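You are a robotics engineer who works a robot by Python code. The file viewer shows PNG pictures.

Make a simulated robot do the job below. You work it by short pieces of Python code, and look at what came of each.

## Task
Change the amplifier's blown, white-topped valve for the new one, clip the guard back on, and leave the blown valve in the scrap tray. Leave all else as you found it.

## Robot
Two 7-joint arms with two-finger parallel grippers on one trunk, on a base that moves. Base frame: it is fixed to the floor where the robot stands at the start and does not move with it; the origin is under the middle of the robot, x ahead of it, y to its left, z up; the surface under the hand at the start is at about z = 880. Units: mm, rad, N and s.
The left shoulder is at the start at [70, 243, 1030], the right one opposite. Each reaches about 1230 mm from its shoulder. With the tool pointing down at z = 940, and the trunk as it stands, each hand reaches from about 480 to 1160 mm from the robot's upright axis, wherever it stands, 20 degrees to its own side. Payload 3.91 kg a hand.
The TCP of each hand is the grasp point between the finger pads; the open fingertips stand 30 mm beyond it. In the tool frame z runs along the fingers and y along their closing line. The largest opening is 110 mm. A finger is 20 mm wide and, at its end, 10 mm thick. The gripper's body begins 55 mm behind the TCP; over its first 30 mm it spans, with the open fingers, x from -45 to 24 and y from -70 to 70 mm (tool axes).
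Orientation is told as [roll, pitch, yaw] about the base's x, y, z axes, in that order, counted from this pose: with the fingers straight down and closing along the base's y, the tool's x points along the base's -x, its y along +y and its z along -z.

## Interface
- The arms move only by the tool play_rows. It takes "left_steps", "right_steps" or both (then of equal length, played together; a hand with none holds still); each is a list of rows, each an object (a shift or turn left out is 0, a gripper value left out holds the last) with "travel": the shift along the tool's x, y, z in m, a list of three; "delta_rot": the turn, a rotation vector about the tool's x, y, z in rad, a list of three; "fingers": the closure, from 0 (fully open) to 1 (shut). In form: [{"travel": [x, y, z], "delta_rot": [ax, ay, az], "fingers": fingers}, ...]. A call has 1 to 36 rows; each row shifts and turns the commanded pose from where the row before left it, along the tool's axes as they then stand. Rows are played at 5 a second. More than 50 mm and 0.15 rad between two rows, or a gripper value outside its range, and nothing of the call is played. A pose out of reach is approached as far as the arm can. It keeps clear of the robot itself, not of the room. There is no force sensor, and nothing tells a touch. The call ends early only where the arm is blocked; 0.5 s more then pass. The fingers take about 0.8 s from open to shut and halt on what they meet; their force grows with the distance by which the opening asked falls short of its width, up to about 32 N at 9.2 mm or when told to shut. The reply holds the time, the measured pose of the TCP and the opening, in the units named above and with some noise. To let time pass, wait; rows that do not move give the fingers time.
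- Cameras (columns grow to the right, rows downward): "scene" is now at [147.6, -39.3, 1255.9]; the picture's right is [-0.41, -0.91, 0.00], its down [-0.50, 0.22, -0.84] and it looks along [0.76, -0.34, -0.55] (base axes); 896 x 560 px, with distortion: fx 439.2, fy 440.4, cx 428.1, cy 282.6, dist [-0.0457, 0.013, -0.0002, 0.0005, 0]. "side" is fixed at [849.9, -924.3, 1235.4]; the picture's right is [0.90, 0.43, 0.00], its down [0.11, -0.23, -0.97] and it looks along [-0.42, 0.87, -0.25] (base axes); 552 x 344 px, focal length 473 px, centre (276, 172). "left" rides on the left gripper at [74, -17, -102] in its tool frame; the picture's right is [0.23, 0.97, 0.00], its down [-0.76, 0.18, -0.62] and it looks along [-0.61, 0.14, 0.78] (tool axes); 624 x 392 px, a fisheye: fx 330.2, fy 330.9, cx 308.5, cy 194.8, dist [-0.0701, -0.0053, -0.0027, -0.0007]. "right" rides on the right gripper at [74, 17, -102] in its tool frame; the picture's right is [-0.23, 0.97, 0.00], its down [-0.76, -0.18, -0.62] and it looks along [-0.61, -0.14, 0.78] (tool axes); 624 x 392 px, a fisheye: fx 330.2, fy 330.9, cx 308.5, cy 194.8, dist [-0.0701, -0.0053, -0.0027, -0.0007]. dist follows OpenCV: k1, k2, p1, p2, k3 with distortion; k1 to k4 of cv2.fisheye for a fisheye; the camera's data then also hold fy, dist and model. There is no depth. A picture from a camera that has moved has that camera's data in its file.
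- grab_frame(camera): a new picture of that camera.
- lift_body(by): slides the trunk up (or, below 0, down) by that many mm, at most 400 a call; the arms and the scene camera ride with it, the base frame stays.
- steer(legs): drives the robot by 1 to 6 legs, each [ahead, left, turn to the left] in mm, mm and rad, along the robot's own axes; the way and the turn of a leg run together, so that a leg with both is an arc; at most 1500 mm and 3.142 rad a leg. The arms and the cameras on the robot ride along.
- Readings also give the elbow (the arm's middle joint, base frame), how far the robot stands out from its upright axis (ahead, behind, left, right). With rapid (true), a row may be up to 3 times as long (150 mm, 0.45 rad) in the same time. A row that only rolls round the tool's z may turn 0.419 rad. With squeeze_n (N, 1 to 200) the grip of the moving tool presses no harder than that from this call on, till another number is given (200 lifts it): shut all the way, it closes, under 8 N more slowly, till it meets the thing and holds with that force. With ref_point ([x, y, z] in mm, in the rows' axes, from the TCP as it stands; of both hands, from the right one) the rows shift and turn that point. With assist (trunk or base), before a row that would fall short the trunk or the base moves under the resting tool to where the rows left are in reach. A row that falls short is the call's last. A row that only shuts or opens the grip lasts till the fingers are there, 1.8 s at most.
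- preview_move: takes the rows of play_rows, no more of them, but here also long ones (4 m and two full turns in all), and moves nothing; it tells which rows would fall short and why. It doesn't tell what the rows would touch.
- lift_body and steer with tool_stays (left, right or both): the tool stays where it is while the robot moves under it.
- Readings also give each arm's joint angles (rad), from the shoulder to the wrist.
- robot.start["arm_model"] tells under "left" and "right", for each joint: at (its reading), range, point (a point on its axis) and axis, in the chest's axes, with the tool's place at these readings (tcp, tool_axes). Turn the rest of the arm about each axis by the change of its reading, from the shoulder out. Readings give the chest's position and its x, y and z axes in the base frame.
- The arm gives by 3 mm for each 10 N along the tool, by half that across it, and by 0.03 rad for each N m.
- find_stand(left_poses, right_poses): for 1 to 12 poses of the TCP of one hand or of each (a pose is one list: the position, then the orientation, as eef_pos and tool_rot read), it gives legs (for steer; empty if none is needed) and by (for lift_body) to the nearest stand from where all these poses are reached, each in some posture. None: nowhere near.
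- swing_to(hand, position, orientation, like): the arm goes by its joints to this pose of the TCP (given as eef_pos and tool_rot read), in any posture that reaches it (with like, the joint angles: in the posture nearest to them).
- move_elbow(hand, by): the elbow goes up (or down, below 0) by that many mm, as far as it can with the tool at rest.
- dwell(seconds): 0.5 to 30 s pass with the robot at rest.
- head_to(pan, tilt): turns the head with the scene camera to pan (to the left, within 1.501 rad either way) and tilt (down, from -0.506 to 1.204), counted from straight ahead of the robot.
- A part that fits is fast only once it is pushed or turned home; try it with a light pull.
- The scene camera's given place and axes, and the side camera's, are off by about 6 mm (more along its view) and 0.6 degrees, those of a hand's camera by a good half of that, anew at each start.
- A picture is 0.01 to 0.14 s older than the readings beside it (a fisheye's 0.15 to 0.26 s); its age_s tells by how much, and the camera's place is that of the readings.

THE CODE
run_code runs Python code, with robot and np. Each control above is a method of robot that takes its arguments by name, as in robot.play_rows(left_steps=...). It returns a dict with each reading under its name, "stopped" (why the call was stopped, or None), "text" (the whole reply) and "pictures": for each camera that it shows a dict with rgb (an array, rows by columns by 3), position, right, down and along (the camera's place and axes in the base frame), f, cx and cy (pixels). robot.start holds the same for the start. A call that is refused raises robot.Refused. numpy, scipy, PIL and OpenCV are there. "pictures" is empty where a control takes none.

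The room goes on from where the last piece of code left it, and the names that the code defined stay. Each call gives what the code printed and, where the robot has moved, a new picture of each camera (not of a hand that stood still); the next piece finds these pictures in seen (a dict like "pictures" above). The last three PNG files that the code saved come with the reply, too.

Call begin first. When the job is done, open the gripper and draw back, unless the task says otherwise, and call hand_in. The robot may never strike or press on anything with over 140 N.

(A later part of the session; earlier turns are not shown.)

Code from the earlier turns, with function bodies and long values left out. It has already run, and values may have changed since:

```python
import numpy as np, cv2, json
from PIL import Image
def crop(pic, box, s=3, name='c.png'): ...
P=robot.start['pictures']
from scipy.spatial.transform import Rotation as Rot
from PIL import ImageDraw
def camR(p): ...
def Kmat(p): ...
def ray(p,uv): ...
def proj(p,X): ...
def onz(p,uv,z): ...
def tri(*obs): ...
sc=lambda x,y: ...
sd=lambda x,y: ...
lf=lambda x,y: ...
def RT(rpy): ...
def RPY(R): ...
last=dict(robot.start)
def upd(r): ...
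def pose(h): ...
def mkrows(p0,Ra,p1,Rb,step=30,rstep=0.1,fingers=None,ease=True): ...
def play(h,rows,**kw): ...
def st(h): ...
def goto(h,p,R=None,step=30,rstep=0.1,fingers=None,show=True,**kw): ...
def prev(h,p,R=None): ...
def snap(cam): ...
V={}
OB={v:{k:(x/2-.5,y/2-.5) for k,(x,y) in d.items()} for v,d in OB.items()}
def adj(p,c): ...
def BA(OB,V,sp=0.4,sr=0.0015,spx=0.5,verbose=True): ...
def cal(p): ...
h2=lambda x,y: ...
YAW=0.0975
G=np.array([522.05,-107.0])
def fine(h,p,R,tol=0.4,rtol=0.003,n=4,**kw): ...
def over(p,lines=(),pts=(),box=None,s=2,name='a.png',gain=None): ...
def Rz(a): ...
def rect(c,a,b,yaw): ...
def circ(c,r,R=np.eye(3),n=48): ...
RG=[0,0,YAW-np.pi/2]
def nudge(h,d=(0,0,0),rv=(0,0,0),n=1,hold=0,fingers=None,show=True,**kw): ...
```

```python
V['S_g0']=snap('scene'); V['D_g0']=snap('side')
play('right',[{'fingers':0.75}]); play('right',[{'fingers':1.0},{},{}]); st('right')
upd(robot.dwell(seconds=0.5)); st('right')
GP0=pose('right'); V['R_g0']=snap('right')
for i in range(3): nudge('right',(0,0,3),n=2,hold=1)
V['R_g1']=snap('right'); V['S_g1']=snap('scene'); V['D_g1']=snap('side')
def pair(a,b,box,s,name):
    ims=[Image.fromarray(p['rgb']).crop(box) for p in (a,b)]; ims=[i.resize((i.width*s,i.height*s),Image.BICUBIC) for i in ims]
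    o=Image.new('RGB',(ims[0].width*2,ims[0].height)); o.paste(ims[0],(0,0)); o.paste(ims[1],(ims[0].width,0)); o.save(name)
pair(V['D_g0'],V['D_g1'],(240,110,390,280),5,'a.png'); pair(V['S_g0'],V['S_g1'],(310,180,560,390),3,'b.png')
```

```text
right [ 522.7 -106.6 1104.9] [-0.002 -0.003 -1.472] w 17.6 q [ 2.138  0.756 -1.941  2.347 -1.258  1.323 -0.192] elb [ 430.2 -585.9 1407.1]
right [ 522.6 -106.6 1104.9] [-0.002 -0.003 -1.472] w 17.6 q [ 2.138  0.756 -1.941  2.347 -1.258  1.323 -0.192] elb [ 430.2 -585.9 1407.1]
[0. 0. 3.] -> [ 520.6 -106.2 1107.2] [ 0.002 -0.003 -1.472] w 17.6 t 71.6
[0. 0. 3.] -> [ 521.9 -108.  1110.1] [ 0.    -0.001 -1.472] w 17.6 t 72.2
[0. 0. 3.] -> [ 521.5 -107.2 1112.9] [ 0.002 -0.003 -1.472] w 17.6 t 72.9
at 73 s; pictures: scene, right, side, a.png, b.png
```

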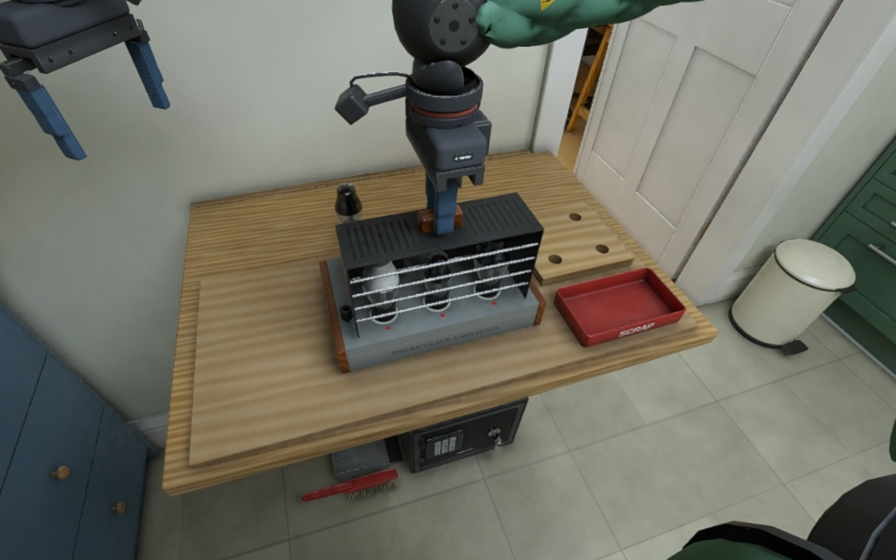

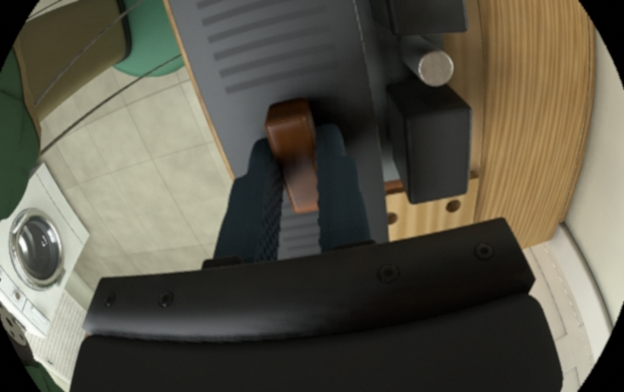

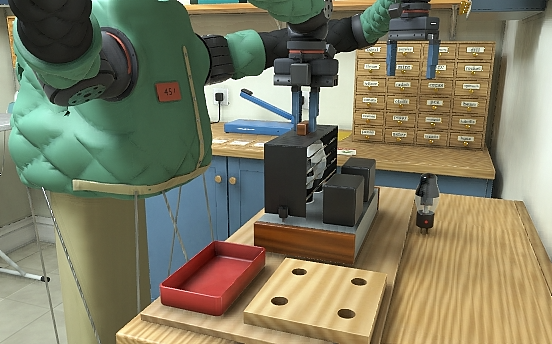

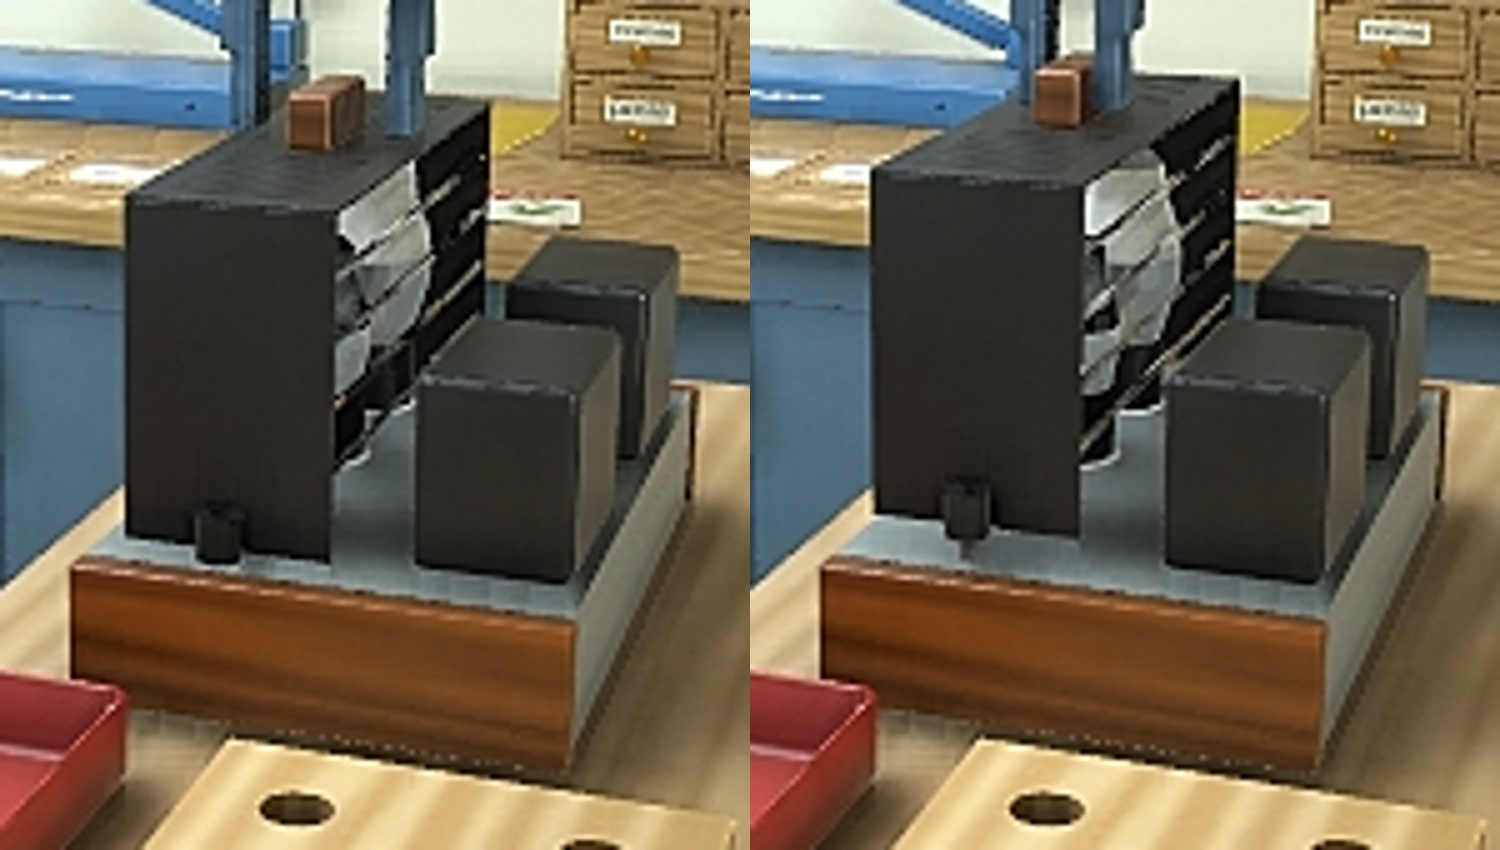

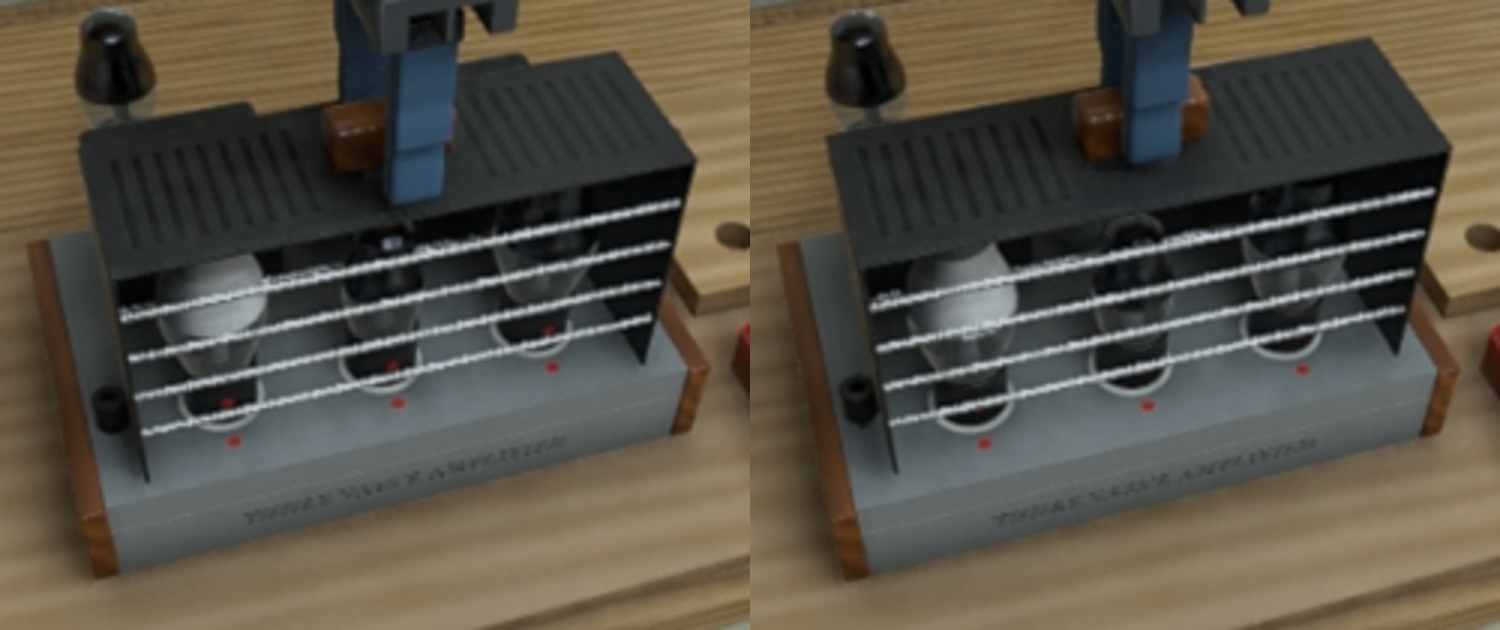

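```python
prev('right',[*G,1260],RG)
nudge('right',(0,0,12),n=6,hold=1)
nudge('right',(0,0,135),n=18,hold=2); st('right')
V['R_g2']=snap('right'); V['S_g2']=snap('scene'); V['D_g2']=snap('side')
crop(V['S_g2'],(300,60,580,390),4,'a.png'); crop(V['D_g2'],(230,20,450,280),4,'b.png')
```

```text
every row is in reach
[ 0.  0. 12.] -> [ 520.7 -107.  1126.8] [-0.002 -0.003 -1.472] w 17.6 t 74.4
[  0.   0. 135.] -> [ 521.6 -107.9 1261.6] [-0.002 -0.003 -1.472] w 17.6 t 78.5
right [ 521.6 -107.9 1261.6] [-0.002 -0.003 -1.472] w 17.6 q [ 2.306  0.771 -1.799  2.227 -0.988  1.504 -0.293] elb [ 382.9 -594.3 1469. ]
at 79 s; pictures: scene, right, side, a.png, b.png
```

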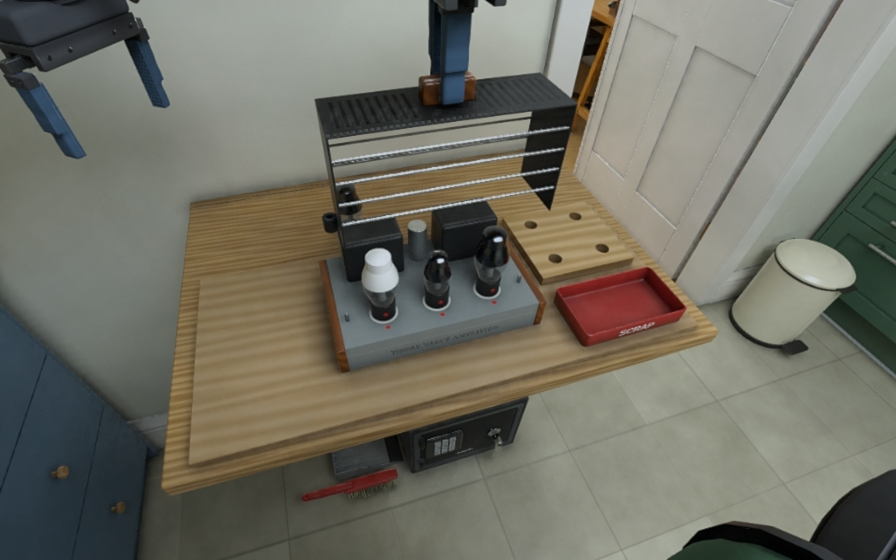

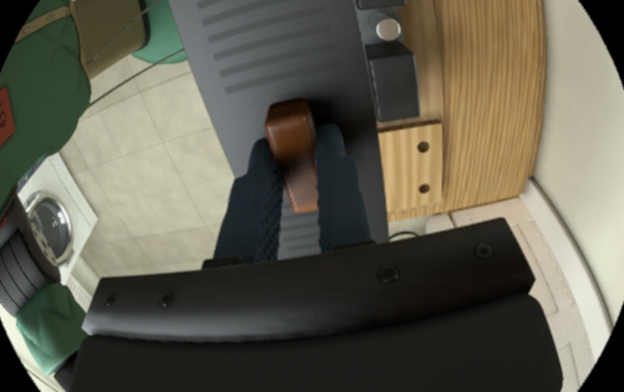

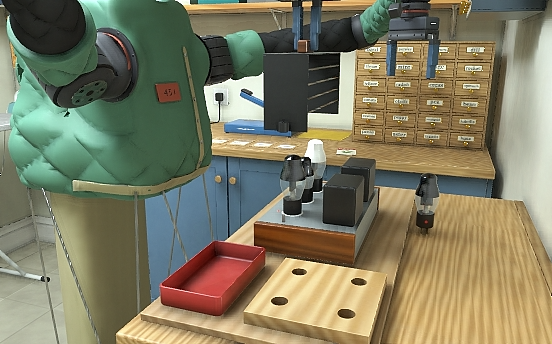

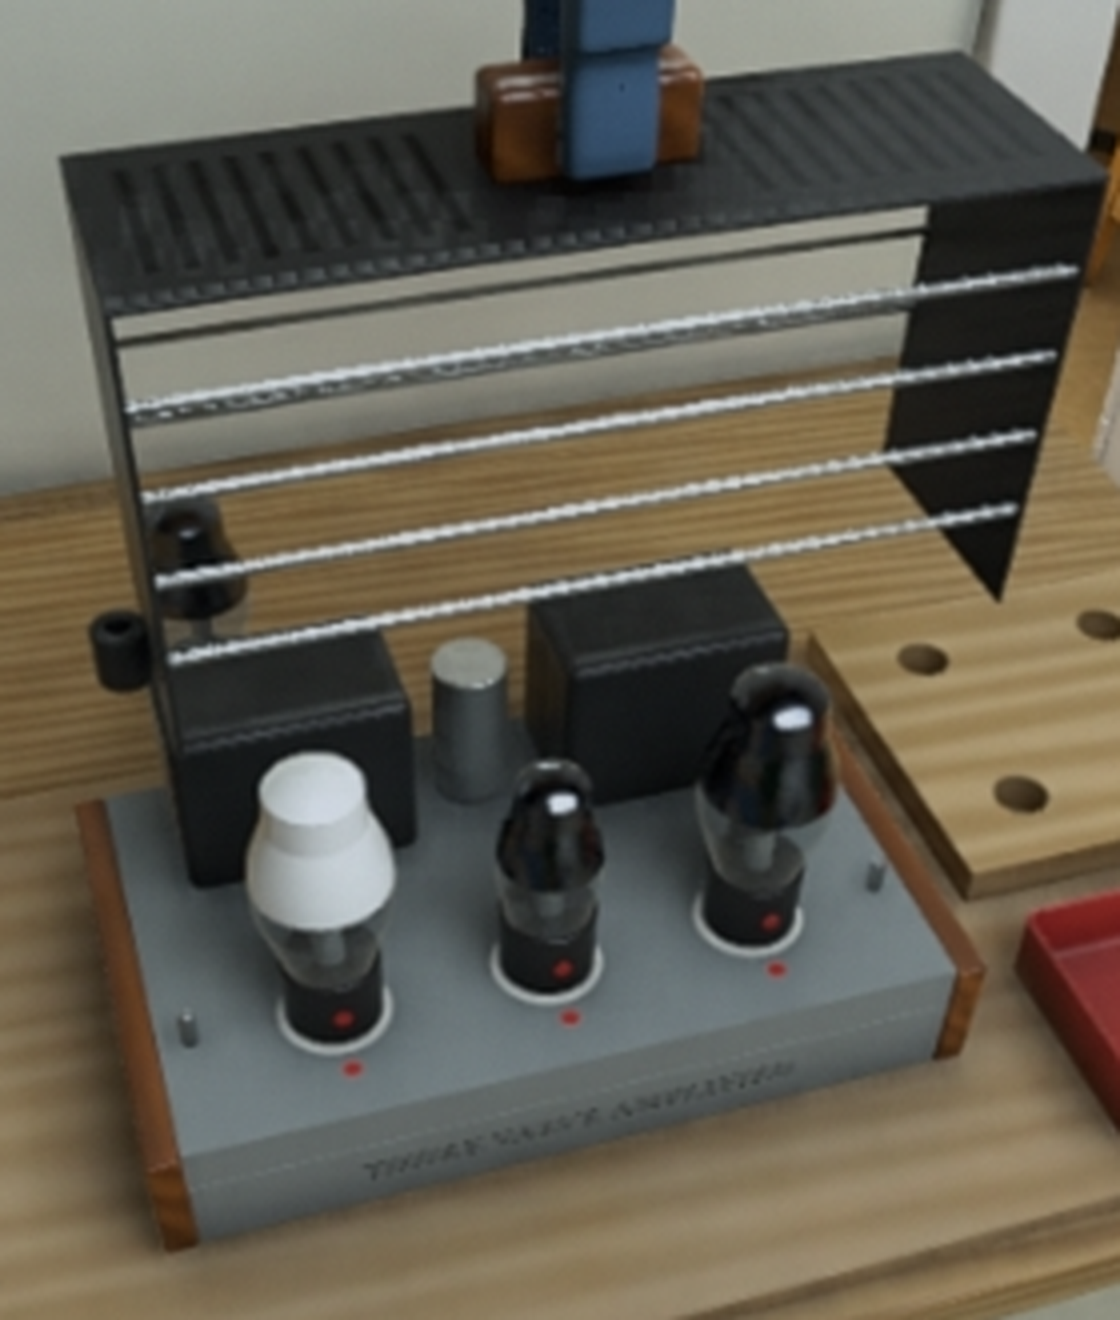

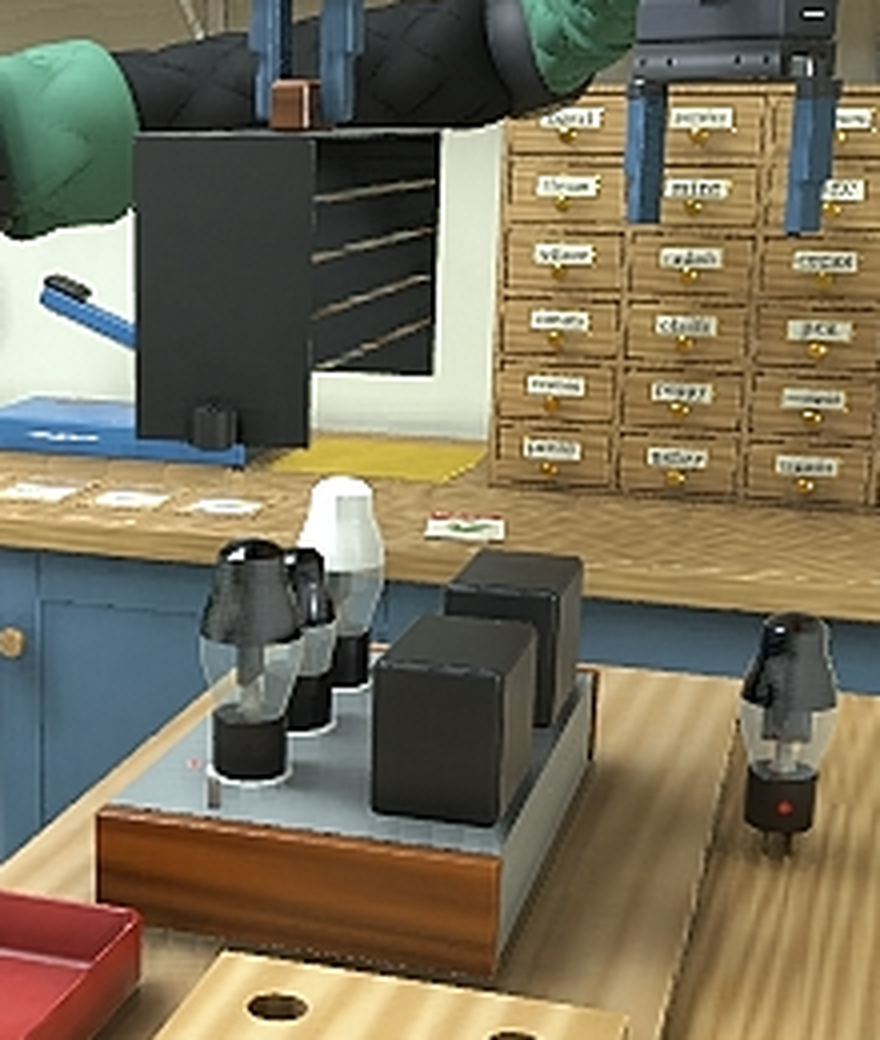

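```python
V['D0']=dict(P['side'],cam='side')
OB['D0']=dict(gFR=sd(406,150),gBR=sd(531,156),gBL=sd(624,90),hFL=sd(508,515),hFR=sd(448,602),hBR=sd(649,640),hBL=sd(686,545))
CAL,E,X=BA(OB,V,verbose=False); print(CAL)
Dc=cal(V['D0'])
for k in OB['D0']: print(k,proj(Dc,X[k])-OB['D0'][k])
def zat(p,uv,xy):
    o,d=ray(p,uv); t=((np.array(xy)-o[:2])@d[:2])/(d[:2]@d[:2]); return o+t*d
c4=lambda x,y:(230+x/4-.5,20+y/4-.5)
print('guard FR top/bot',zat(Dc,c4(135,136),X['gFR'][:2]),zat(Dc,c4(137,439),X['gFR'][:2]))
print('guard BR top/bot',zat(Dc,c4(314,138),X['gBR'][:2]),zat(Dc,c4(307,447),X['gBR'][:2]))
print('seated bottom',zat(Dc,sd(406,350),X['gFR'][:2]),zat(Dc,sd(527,367),X['gBR'][:2]))
print('new valve top, base top, base bottom, pins',[zat(Dc,c4(*u),(739,-4)) for u in [(797,614),(785,768),(779,826),(777,852)]])
print('white top',zat(Dc,c4(342,478),(514,-33)))
print('block corner',onz(Dc,sd(722,712),909),onz(Dc,sd(770,522),909))
PK=np.array([850.,-290.])
prev('right',[*PK,1260],RG)
goto('right',[*PK,1260],RG,step=20)
prev('right',[*PK,1035],RG)
goto('right',[*PK,1075],RG,step=15)
```

```text
{'left': array([-3.501, -0.715,  5.749, -0.001,  0.003, -0.001]), 'right': array([ 3.66 ,  0.362, -3.854, -0.   ,  0.006,  0.002]), 'side': array([ 0.352, -0.426, -5.305, -0.002,  0.   ,  0.   ])}
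gFR [-0.213 -1.4  ]
gBR [-0.077  0.233]
gBL [0.096 0.211]
hFL [0.041 0.102]
hFR [0.141 0.068]
hBR [-0.134  0.049]
hBL [ 0.158 -0.049]
guard FR top/bot [ 495.295 -225.964 1227.238] [ 495.263 -225.981 1103.477]
guard BR top/bot [ 570.154 -218.734 1226.787] [ 569.445 -219.017 1104.505]
seated bottom [ 496.026 -225.592  948.224] [ 570.074 -218.766  947.298]
new valve top, base top, base bottom, pins [array([ 739.711,   -3.913, 1001.701]), array([740.234,  -3.85 , 922.981]), array([739.742,  -3.91 , 892.349]), array([739.844,  -3.897, 878.489])]
white top [ 514.727  -32.726 1055.073]
block corner [ 743.189 -442.43   909.   ] [ 723.906 -274.177  909.   ]
every row is in reach
right [ 849.1 -288.3 1259. ] [ 0.004  0.003 -1.472] w 17.6 q [ 2.11   0.754 -1.897  1.513 -1.197  1.637 -0.96 ] elb [ 433.  -585.1 1403.7]
every row is in reach
right [ 851.9 -290.9 1076.4] [ 0.002  0.003 -1.472] w 17.6 q [ 1.958  0.789 -1.988  1.614 -1.309  1.417 -0.922] elb [ 452.  -601.9 1337. ]
at 88 s; pictures: scene, right, side
```

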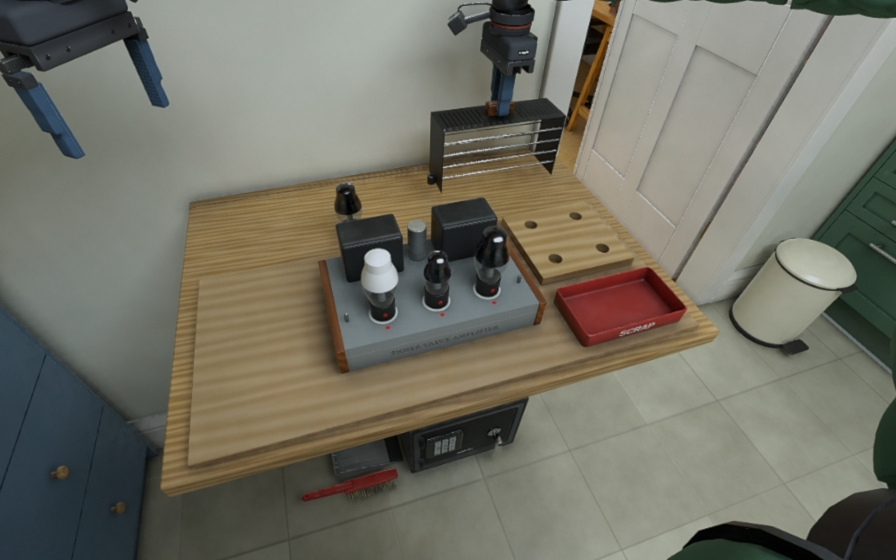

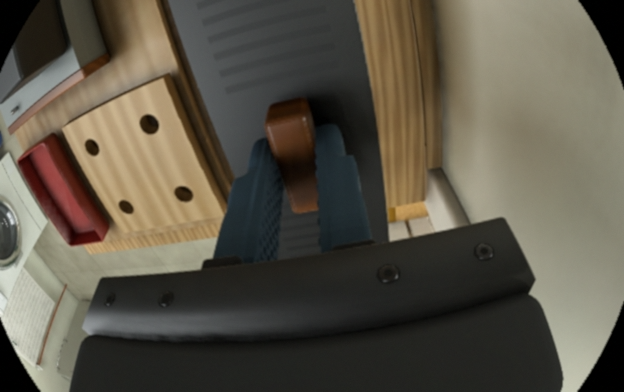

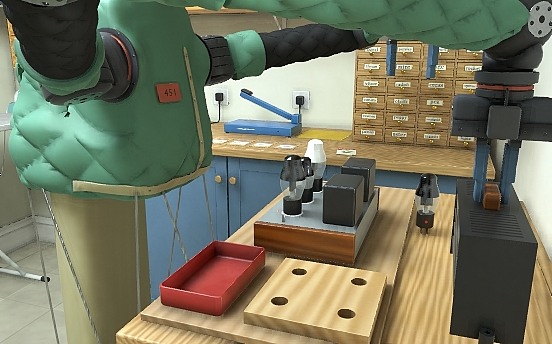

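```python
goto('right',[*PK,1044],RG,step=8)
z0=pose('right')[0][2]
for i in range(6):
    nudge('right',(0,0,-1.5),hold=1); print('   cmd',z0-1.5*(i+1))
V['R_p']=snap('right')
pair(V['R_g2'],V['R_p'],(200,30,420,260),3,'a.png')
```

```text
right [ 847.1 -289.8 1043. ] [-0.004 -0.005 -1.472] w 17.6 q [ 1.922  0.789 -1.997  1.628 -1.34   1.388 -0.902] elb [ 457.2 -603.4 1323.2]
[ 0.   0.  -1.5] -> [ 849.6 -288.1 1041.6] [-0.004 -0.003 -1.472] w 17.6 t 90.3
   cmd 1041.5
[ 0.   0.  -1.5] -> [ 848.2 -288.1 1039.6] [-0.004 -0.003 -1.472] w 17.6 t 90.8
   cmd 1040.0
[ 0.   0.  -1.5] -> [ 848.3 -288.9 1039.6] [-0.002 -0.005 -1.472] w 17.6 t 91.3
   cmd 1038.5
[ 0.   0.  -1.5] -> [ 848.4 -288.5 1038.5] [-0.004 -0.003 -1.472] w 17.6 t 91.8
   cmd 1037.0
[ 0.   0.  -1.5] -> [ 849.2 -289.  1038. ] [-0.005 -0.003 -1.472] w 17.6 t 92.3
   cmd 1035.5
[ 0.   0.  -1.5] -> [ 849.1 -288.9 1037.9] [-0.002 -0.003 -1.472] w 17.6 t 92.8
   cmd 1034.0
at 93 s; pictures: scene, right, side, a.png
```

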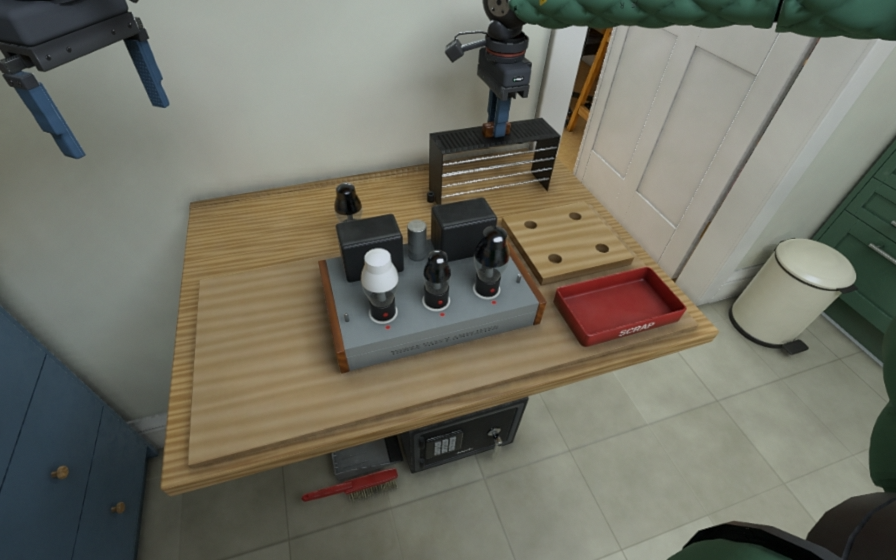

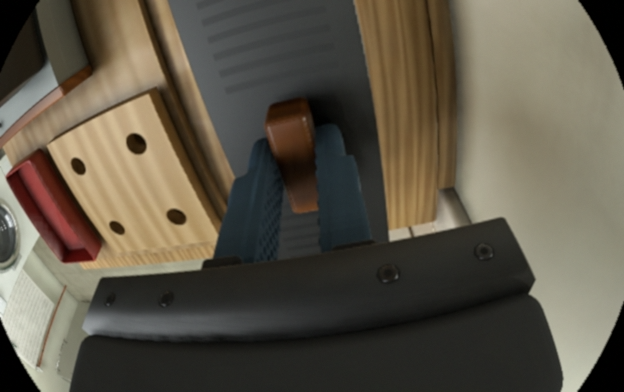

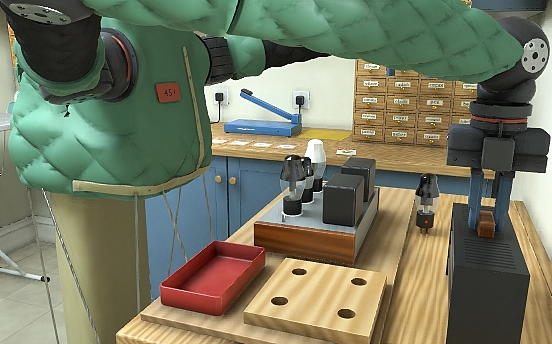

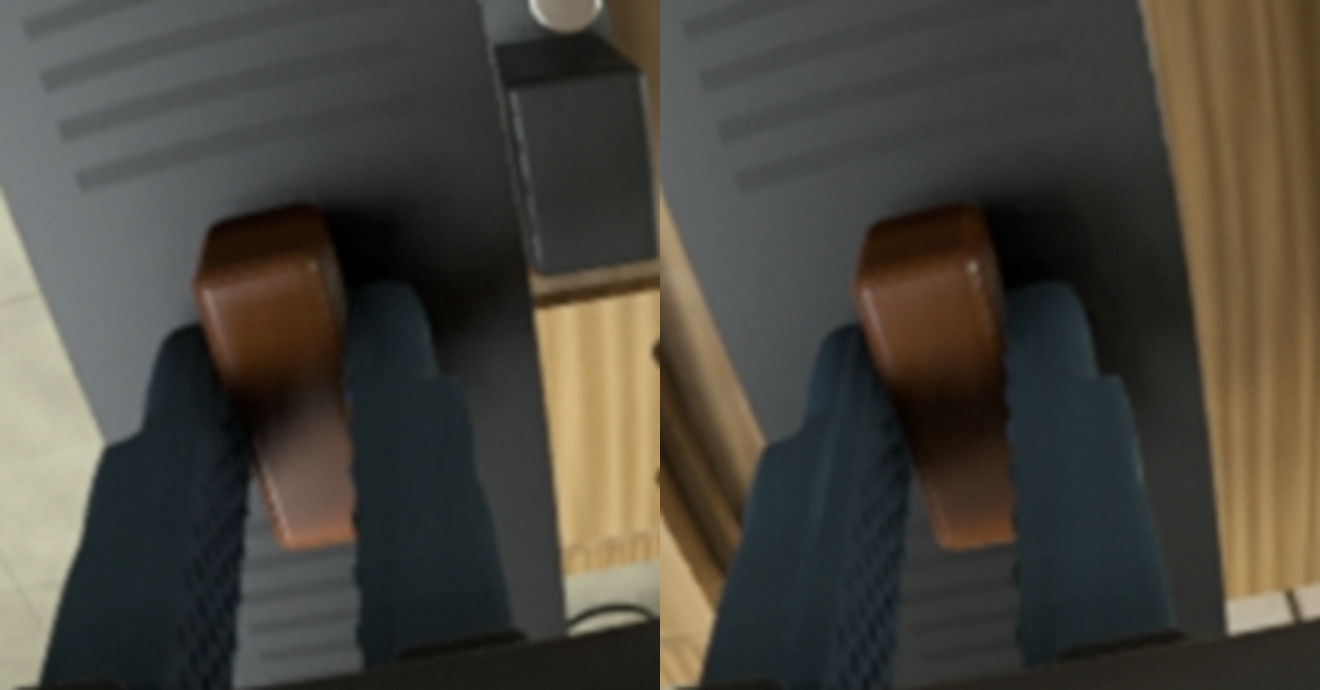

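```python
nudge('right',(0,0,3),hold=1)
GP1=pose('right')
play('right',[{'fingers':0.8},{},{'fingers':0.55},{},{}]); st('right')
upd(robot.dwell(seconds=0.5)); V['R_p2']=snap('right')
nudge('right',(0,0,130),n=8,hold=1); st('right'); V['R_p3']=snap('right')
# left hand looks at the blown valve
B=np.array([514.,-33.])
prev('left',[500,-33,1130],[0,0,YAW])
goto('left',[540,-33,1200],[0,0,YAW],fingers=0.0)
goto('left',[500,-33,1130],[0,0,YAW]); upd(robot.dwell(seconds=0.5))
V['L8']=snap('left'); crop(V['L8'],(150,0,470,260),4,'a.png')
```

```text
[0. 0. 3.] -> [ 849.1 -288.9 1037.9] [-0.002 -0.002 -1.474] w 17.6 t 93.6
right [ 849.2 -288.1 1038.8] [-0.001 -0.004 -1.471] w 49.4 q [ 1.913  0.789 -1.995  1.627 -1.346  1.384 -0.904] elb [ 459.7 -603.  1320.9]
[  0.   0. 130.] -> [ 849.8 -289.7 1168.5] [-0.001 -0.004 -1.471] w 49.4 t 98.3
right [ 849.8 -289.7 1168.5] [-0.001 -0.004 -1.471] w 49.4 q [ 2.039  0.777 -1.946  1.578 -1.251  1.534 -0.937] elb [ 443.2 -598.9 1371. ]
every row is in reach
left [ 540.   -34.6 1196. ] [0.001 0.001 0.094] w 109.8 q [ 1.81   0.487 -1.407  2.142 -1.25   1.684 -1.358] elb [ 550.4  464.2 1324.8]
left [ 499.7  -33.  1131.1] [0.001 0.003 0.094] w 109.8 q [ 1.756  0.489 -1.461  2.255 -1.326  1.62  -1.265] elb [ 555.2  462.7 1295.2]
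at 103 s; pictures: scene, right, left, side, a.png
```

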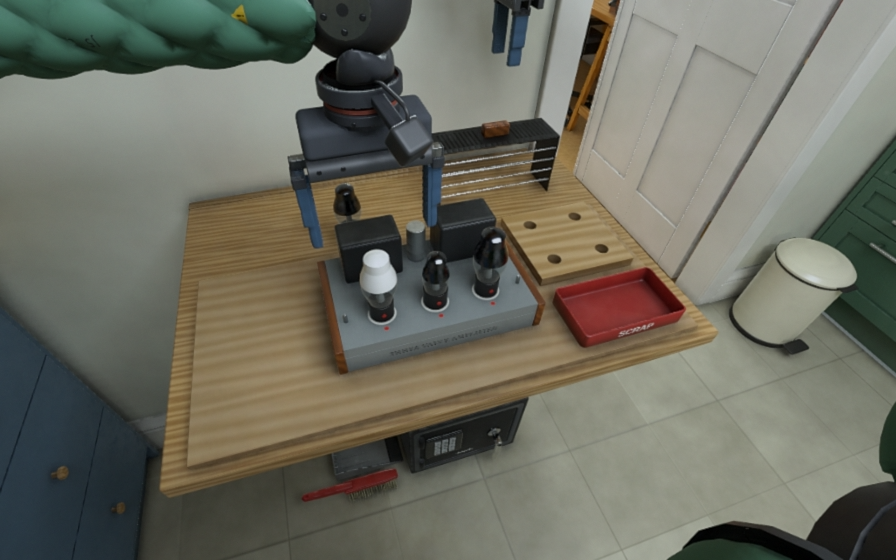

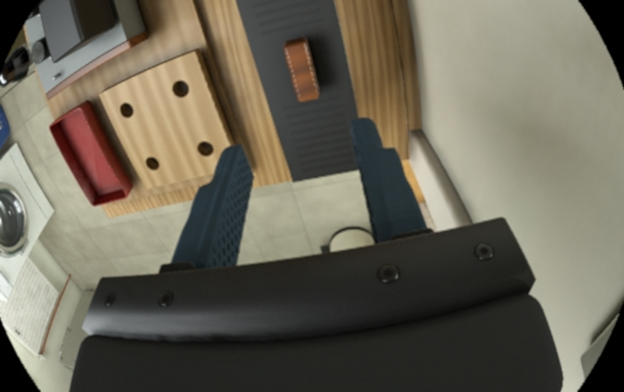

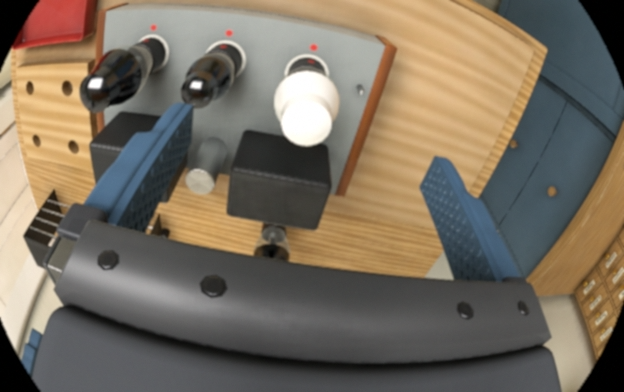

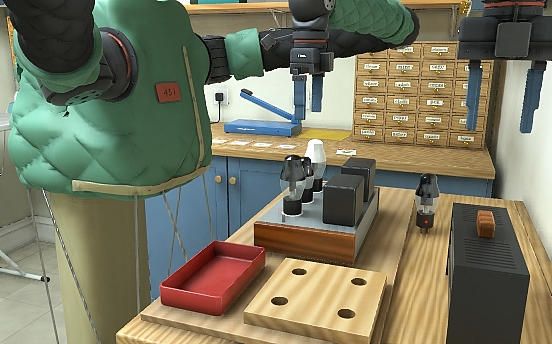

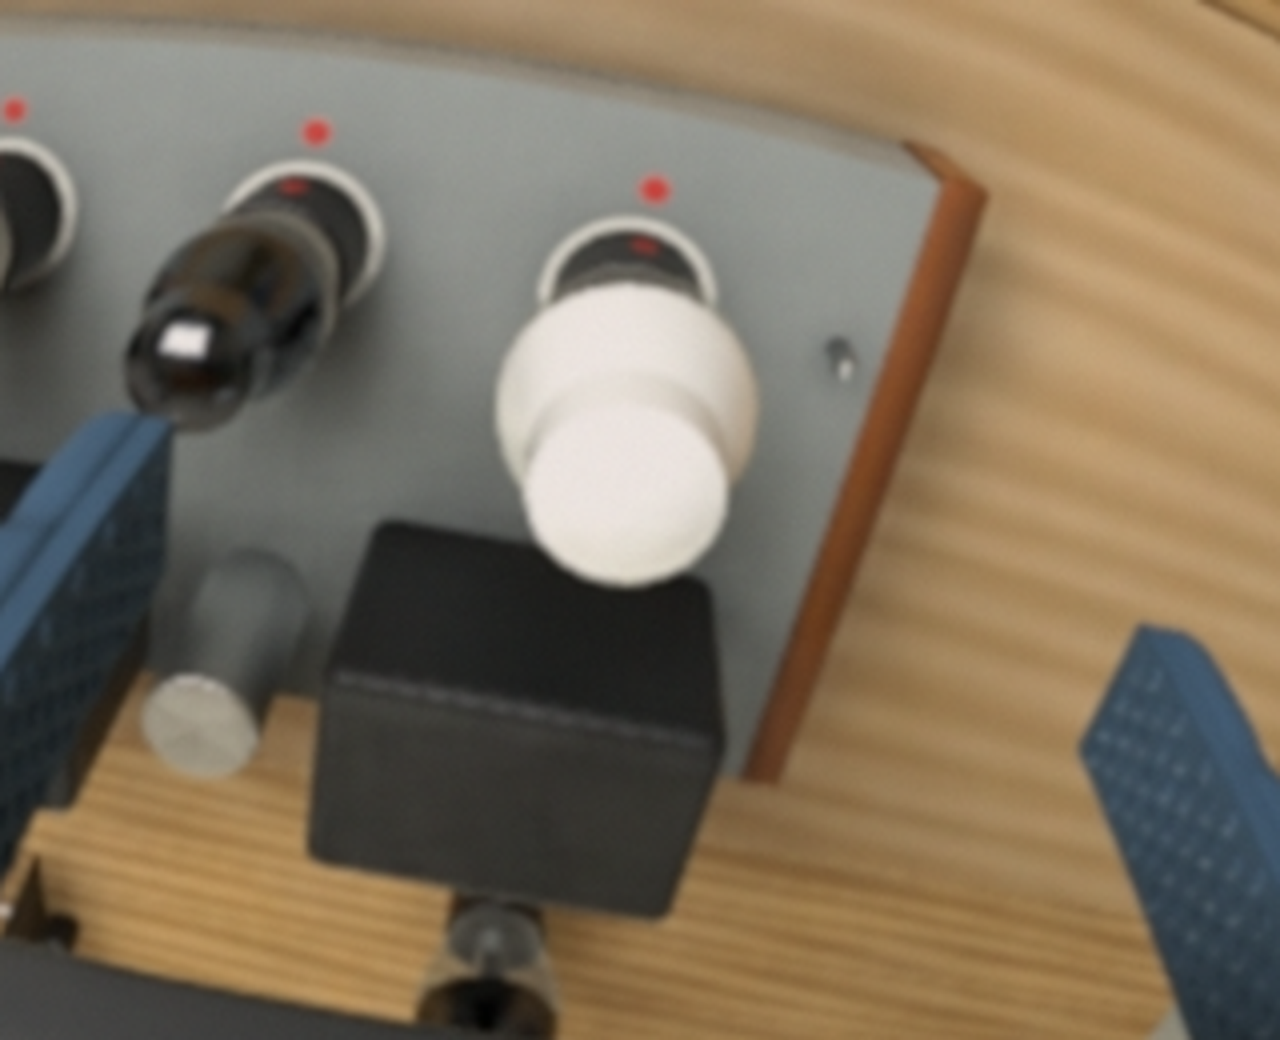

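```python
for nm,p,rpy in [('L9',[470,-50,1080],[0,-0.45,YAW]),('L10',[500,20,1100],[0.0,-0.3,-0.9])]:
    prev('left',p,rpy)
    goto('left',np.array(p)+[0,0,45],rpy); goto('left',p,rpy); upd(robot.dwell(seconds=0.5))
    V[nm]=snap('left')
crop(V['L9'],(100,0,470,260),4,'a.png');crop(V['L10'],(100,0,470,260),4,'b.png')
```

```text
every row is in reach
left [ 469.7  -50.4 1126. ] [ 0.004 -0.451  0.097] w 109.8 q [ 1.878  0.375 -1.552  2.419 -1.67   1.688 -1.012] elb [ 562.2  406.2 1355.3]
left [ 469.   -51.6 1078.6] [ 0.002 -0.447  0.097] w 109.8 q [ 1.82   0.358 -1.621  2.435 -1.77   1.676 -0.977] elb [ 575.   397.  1324.4]
every row is in reach
left [ 499.6   24.3 1146.4] [ 0.    -0.31  -0.897] w 109.8 q [ 1.796  0.712 -1.468  2.424 -1.51   1.4   -2.299] elb [ 490.8  569.2 1303.2]
left [ 500.3   20.6 1098. ] [-0.003 -0.3   -0.902] w 109.8 q [ 1.744  0.703 -1.529  2.436 -1.6    1.37  -2.286] elb [ 499.4  565.6 1278.7]
at 112 s; pictures: scene, left, side, a.png, b.png
```

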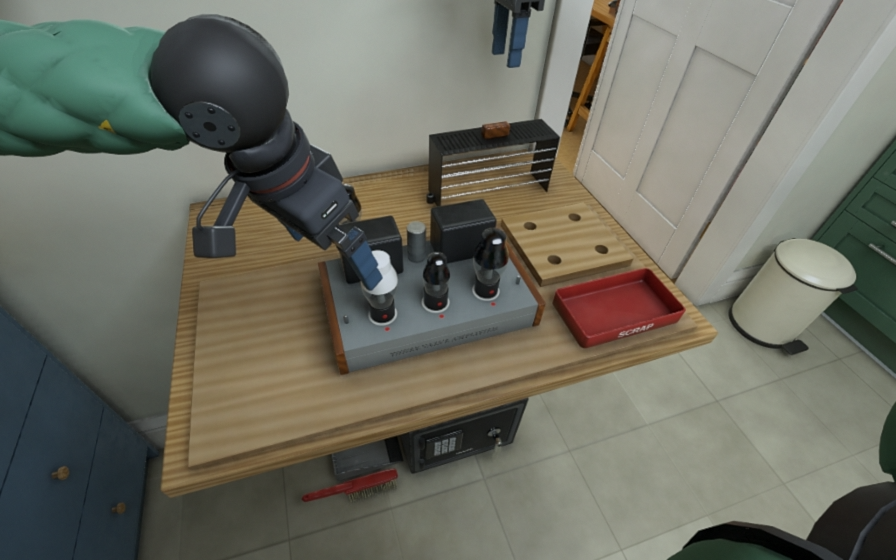

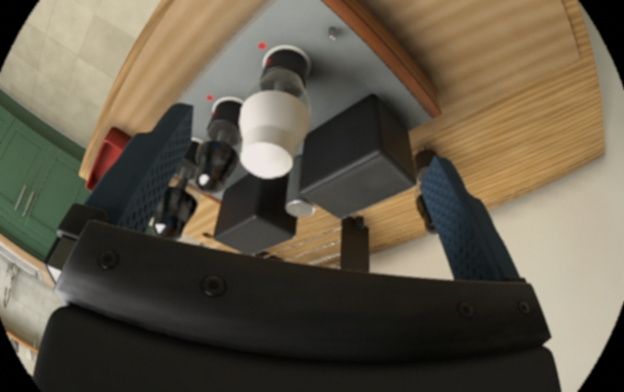

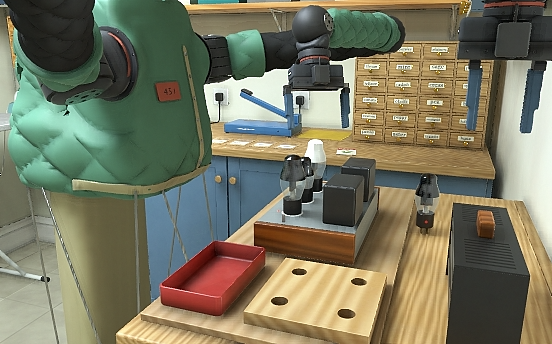

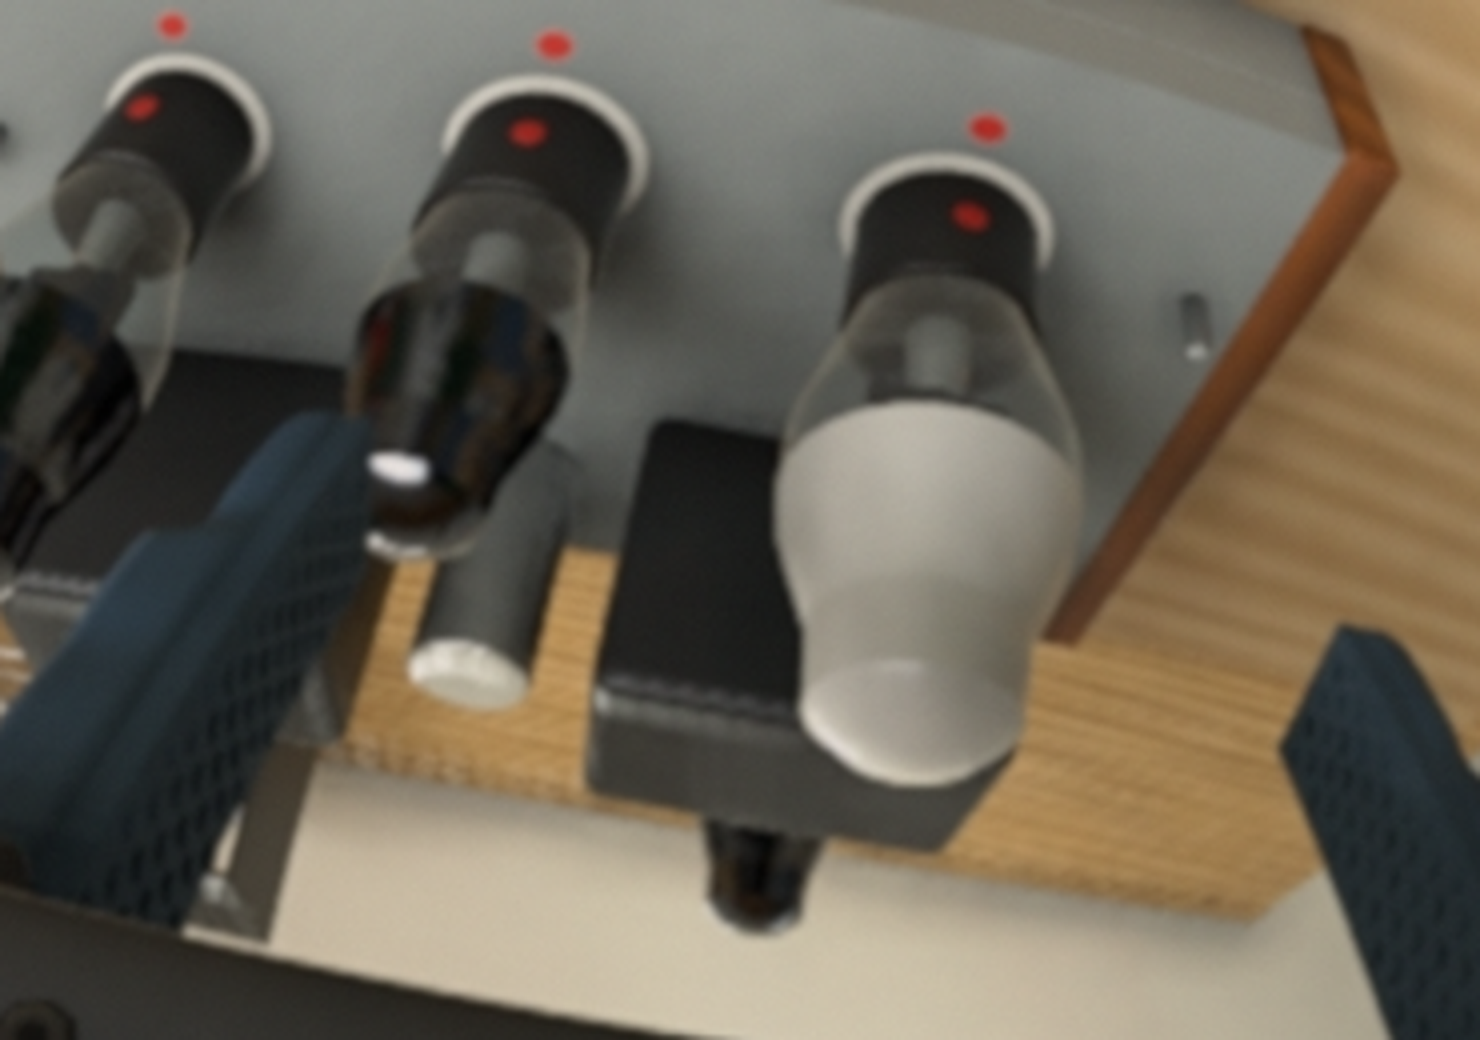

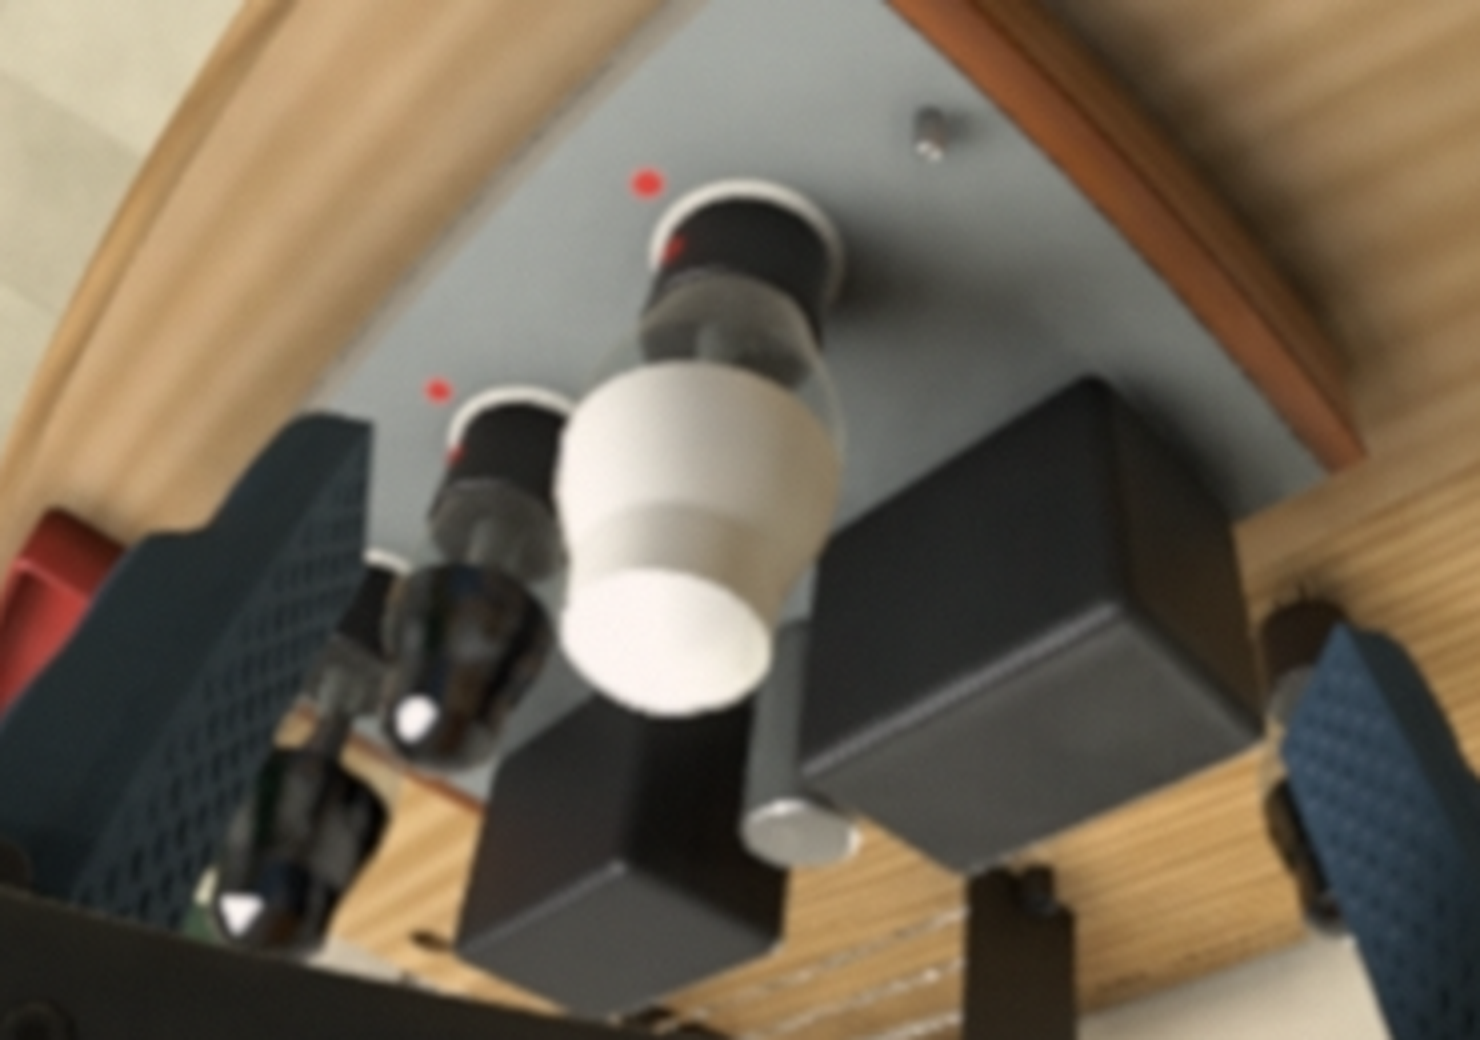

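```python
def reddot(p,uv,r=6):
    a=p['rgb'].astype(float); red=a[...,0]-0.5*(a[...,1]+a[...,2])
    u,v=uv
    for _ in range(3):
        u0,v0=int(round(u)),int(round(v)); y0=max(0,v0-r); x0=max(0,u0-r)
        w=red[y0:v0+r+1,x0:u0+r+1]; bg=np.median(np.r_[w[0],w[-1],w[:,0],w[:,-1]]); w=np.clip(w-bg-0.3*(w.max()-bg),0,None)
        yy,xx=np.mgrid[y0:y0+w.shape[0],x0:x0+w.shape[1]]; u,v=(w*xx).sum()/w.sum(),(w*yy).sum()/w.sum()
    return (u,v)
def cc(x0,y0,s): return lambda x,y:(x0+x/s-.5,y0+y/s-.5)
a=cc(150,0,4); b=cc(100,0,4)
OB['L8']=dict(d1=reddot(V['L8'],a(655,190)),d2=reddot(V['L8'],a(316,133)),d3=reddot(V['L8'],a(14,110)),v1=reddot(V['L8'],a(645,246),4),v2=reddot(V['L8'],a(293,186),4),cap=a(200,727),pL=a(845,372))
OB['L9']=dict(d1=reddot(V['L9'],b(988,128)),d2=reddot(V['L9'],b(554,45)),d3=reddot(V['L9'],b(173,26)),v1=reddot(V['L9'],b(970,216)),v2=reddot(V['L9'],b(527,133)),cap=b(469,675),pL=b(1196,352))
OB['L10']=dict(d1=reddot(V['L10'],b(647,184)),d2=reddot(V['L10'],b(438,390)),v1=reddot(V['L10'],b(673,247),4),cap=b(800,833),pL=b(930,150))
CAL,E,X=BA(OB,V,verbose=False); print(CAL)
for k in ['d1','d2','d3','v1','v2','cap','pL','gFL','gBR']: print(k,X[k])
def calv(v): return adj(cal(V[v]),E[v])
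for v in ['L8','L9','L10']: print(v,E[v][:3],E[v][3:]*1000,{k:np.round(proj(calv(v),X[k])-OB[v][k],1).tolist() for k in OB[v]})
d=X['d1']-X['d3']; print('yaw',np.arctan2(-d[0],d[1]),np.linalg.norm(d))
SK=X['d1']+Rz(YAW)@[26,0,0]
prof=[(0,19.5),(1,16),(30,16),(60,22),(88,15),(102,14)]
for v,n,bx in [('L9','a.png',(270,20,400,210)),('L10','b.png',(210,20,340,190)),('L8','c.png',(250,30,370,160))]:
    over(calv(v),[circ(SK+[0,0,z],r) for z,r in prof],box=bx,s=6,name=n)
print(SK)
```

```text
{'left': array([-3.408, -0.247,  5.025, -0.001,  0.003,  0.001]), 'right': array([ 3.704,  0.914, -4.566, -0.   ,  0.005,  0.002]), 'side': array([ 0.019, -0.893, -5.244, -0.002,  0.001,  0.001])}
d1 [488.3   -34.392 947.823]
d2 [ 495.676 -109.38   947.591]
d3 [ 502.917 -184.343  947.707]
v1 [497.999 -33.464 962.012]
v2 [ 505.415 -108.565  961.894]
cap [ 616.759  -97.59  1004.255]
pL [510.624  16.987 960.706]
gFL [ 474.031    3.862 1072.179]
gBR [ 570.145 -218.613 1071.259]
L8 [ 0.16  -0.597 -0.023] [2.576 0.608 0.415] {'d1': [0.0, 0.0], 'd2': [0.0, 0.0], 'd3': [0.0, 0.0], 'v1': [0.2, 0.1], 'v2': [0.1, 0.0], 'cap': [-0.1, -0.3], 'pL': [-0.0, -0.5]}
L9 [-0.297 -0.216 -0.02 ] [ 0.897 -0.778 -0.094] {'d1': [-0.1, 0.1], 'd2': [-0.0, -0.0], 'd3': [-0.0, -0.0], 'v1': [-0.2, 0.0], 'v2': [-0.1, -0.0], 'cap': [-0.0, -0.4], 'pL': [0.1, -0.0]}
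L10 [ 0.324  0.213 -0.005] [-0.818  1.054  0.246] {'d1': [-0.0, -0.2], 'd2': [-0.0, -0.0], 'v1': [-0.1, -0.1], 'cap': [0.3, 0.2], 'pL': [0.2, 0.3]}
yaw 0.09717456802215643 150.66113042957096
[514.176 -31.861 947.823]
at 112 s; pictures: a.png, b.png, c.png
```

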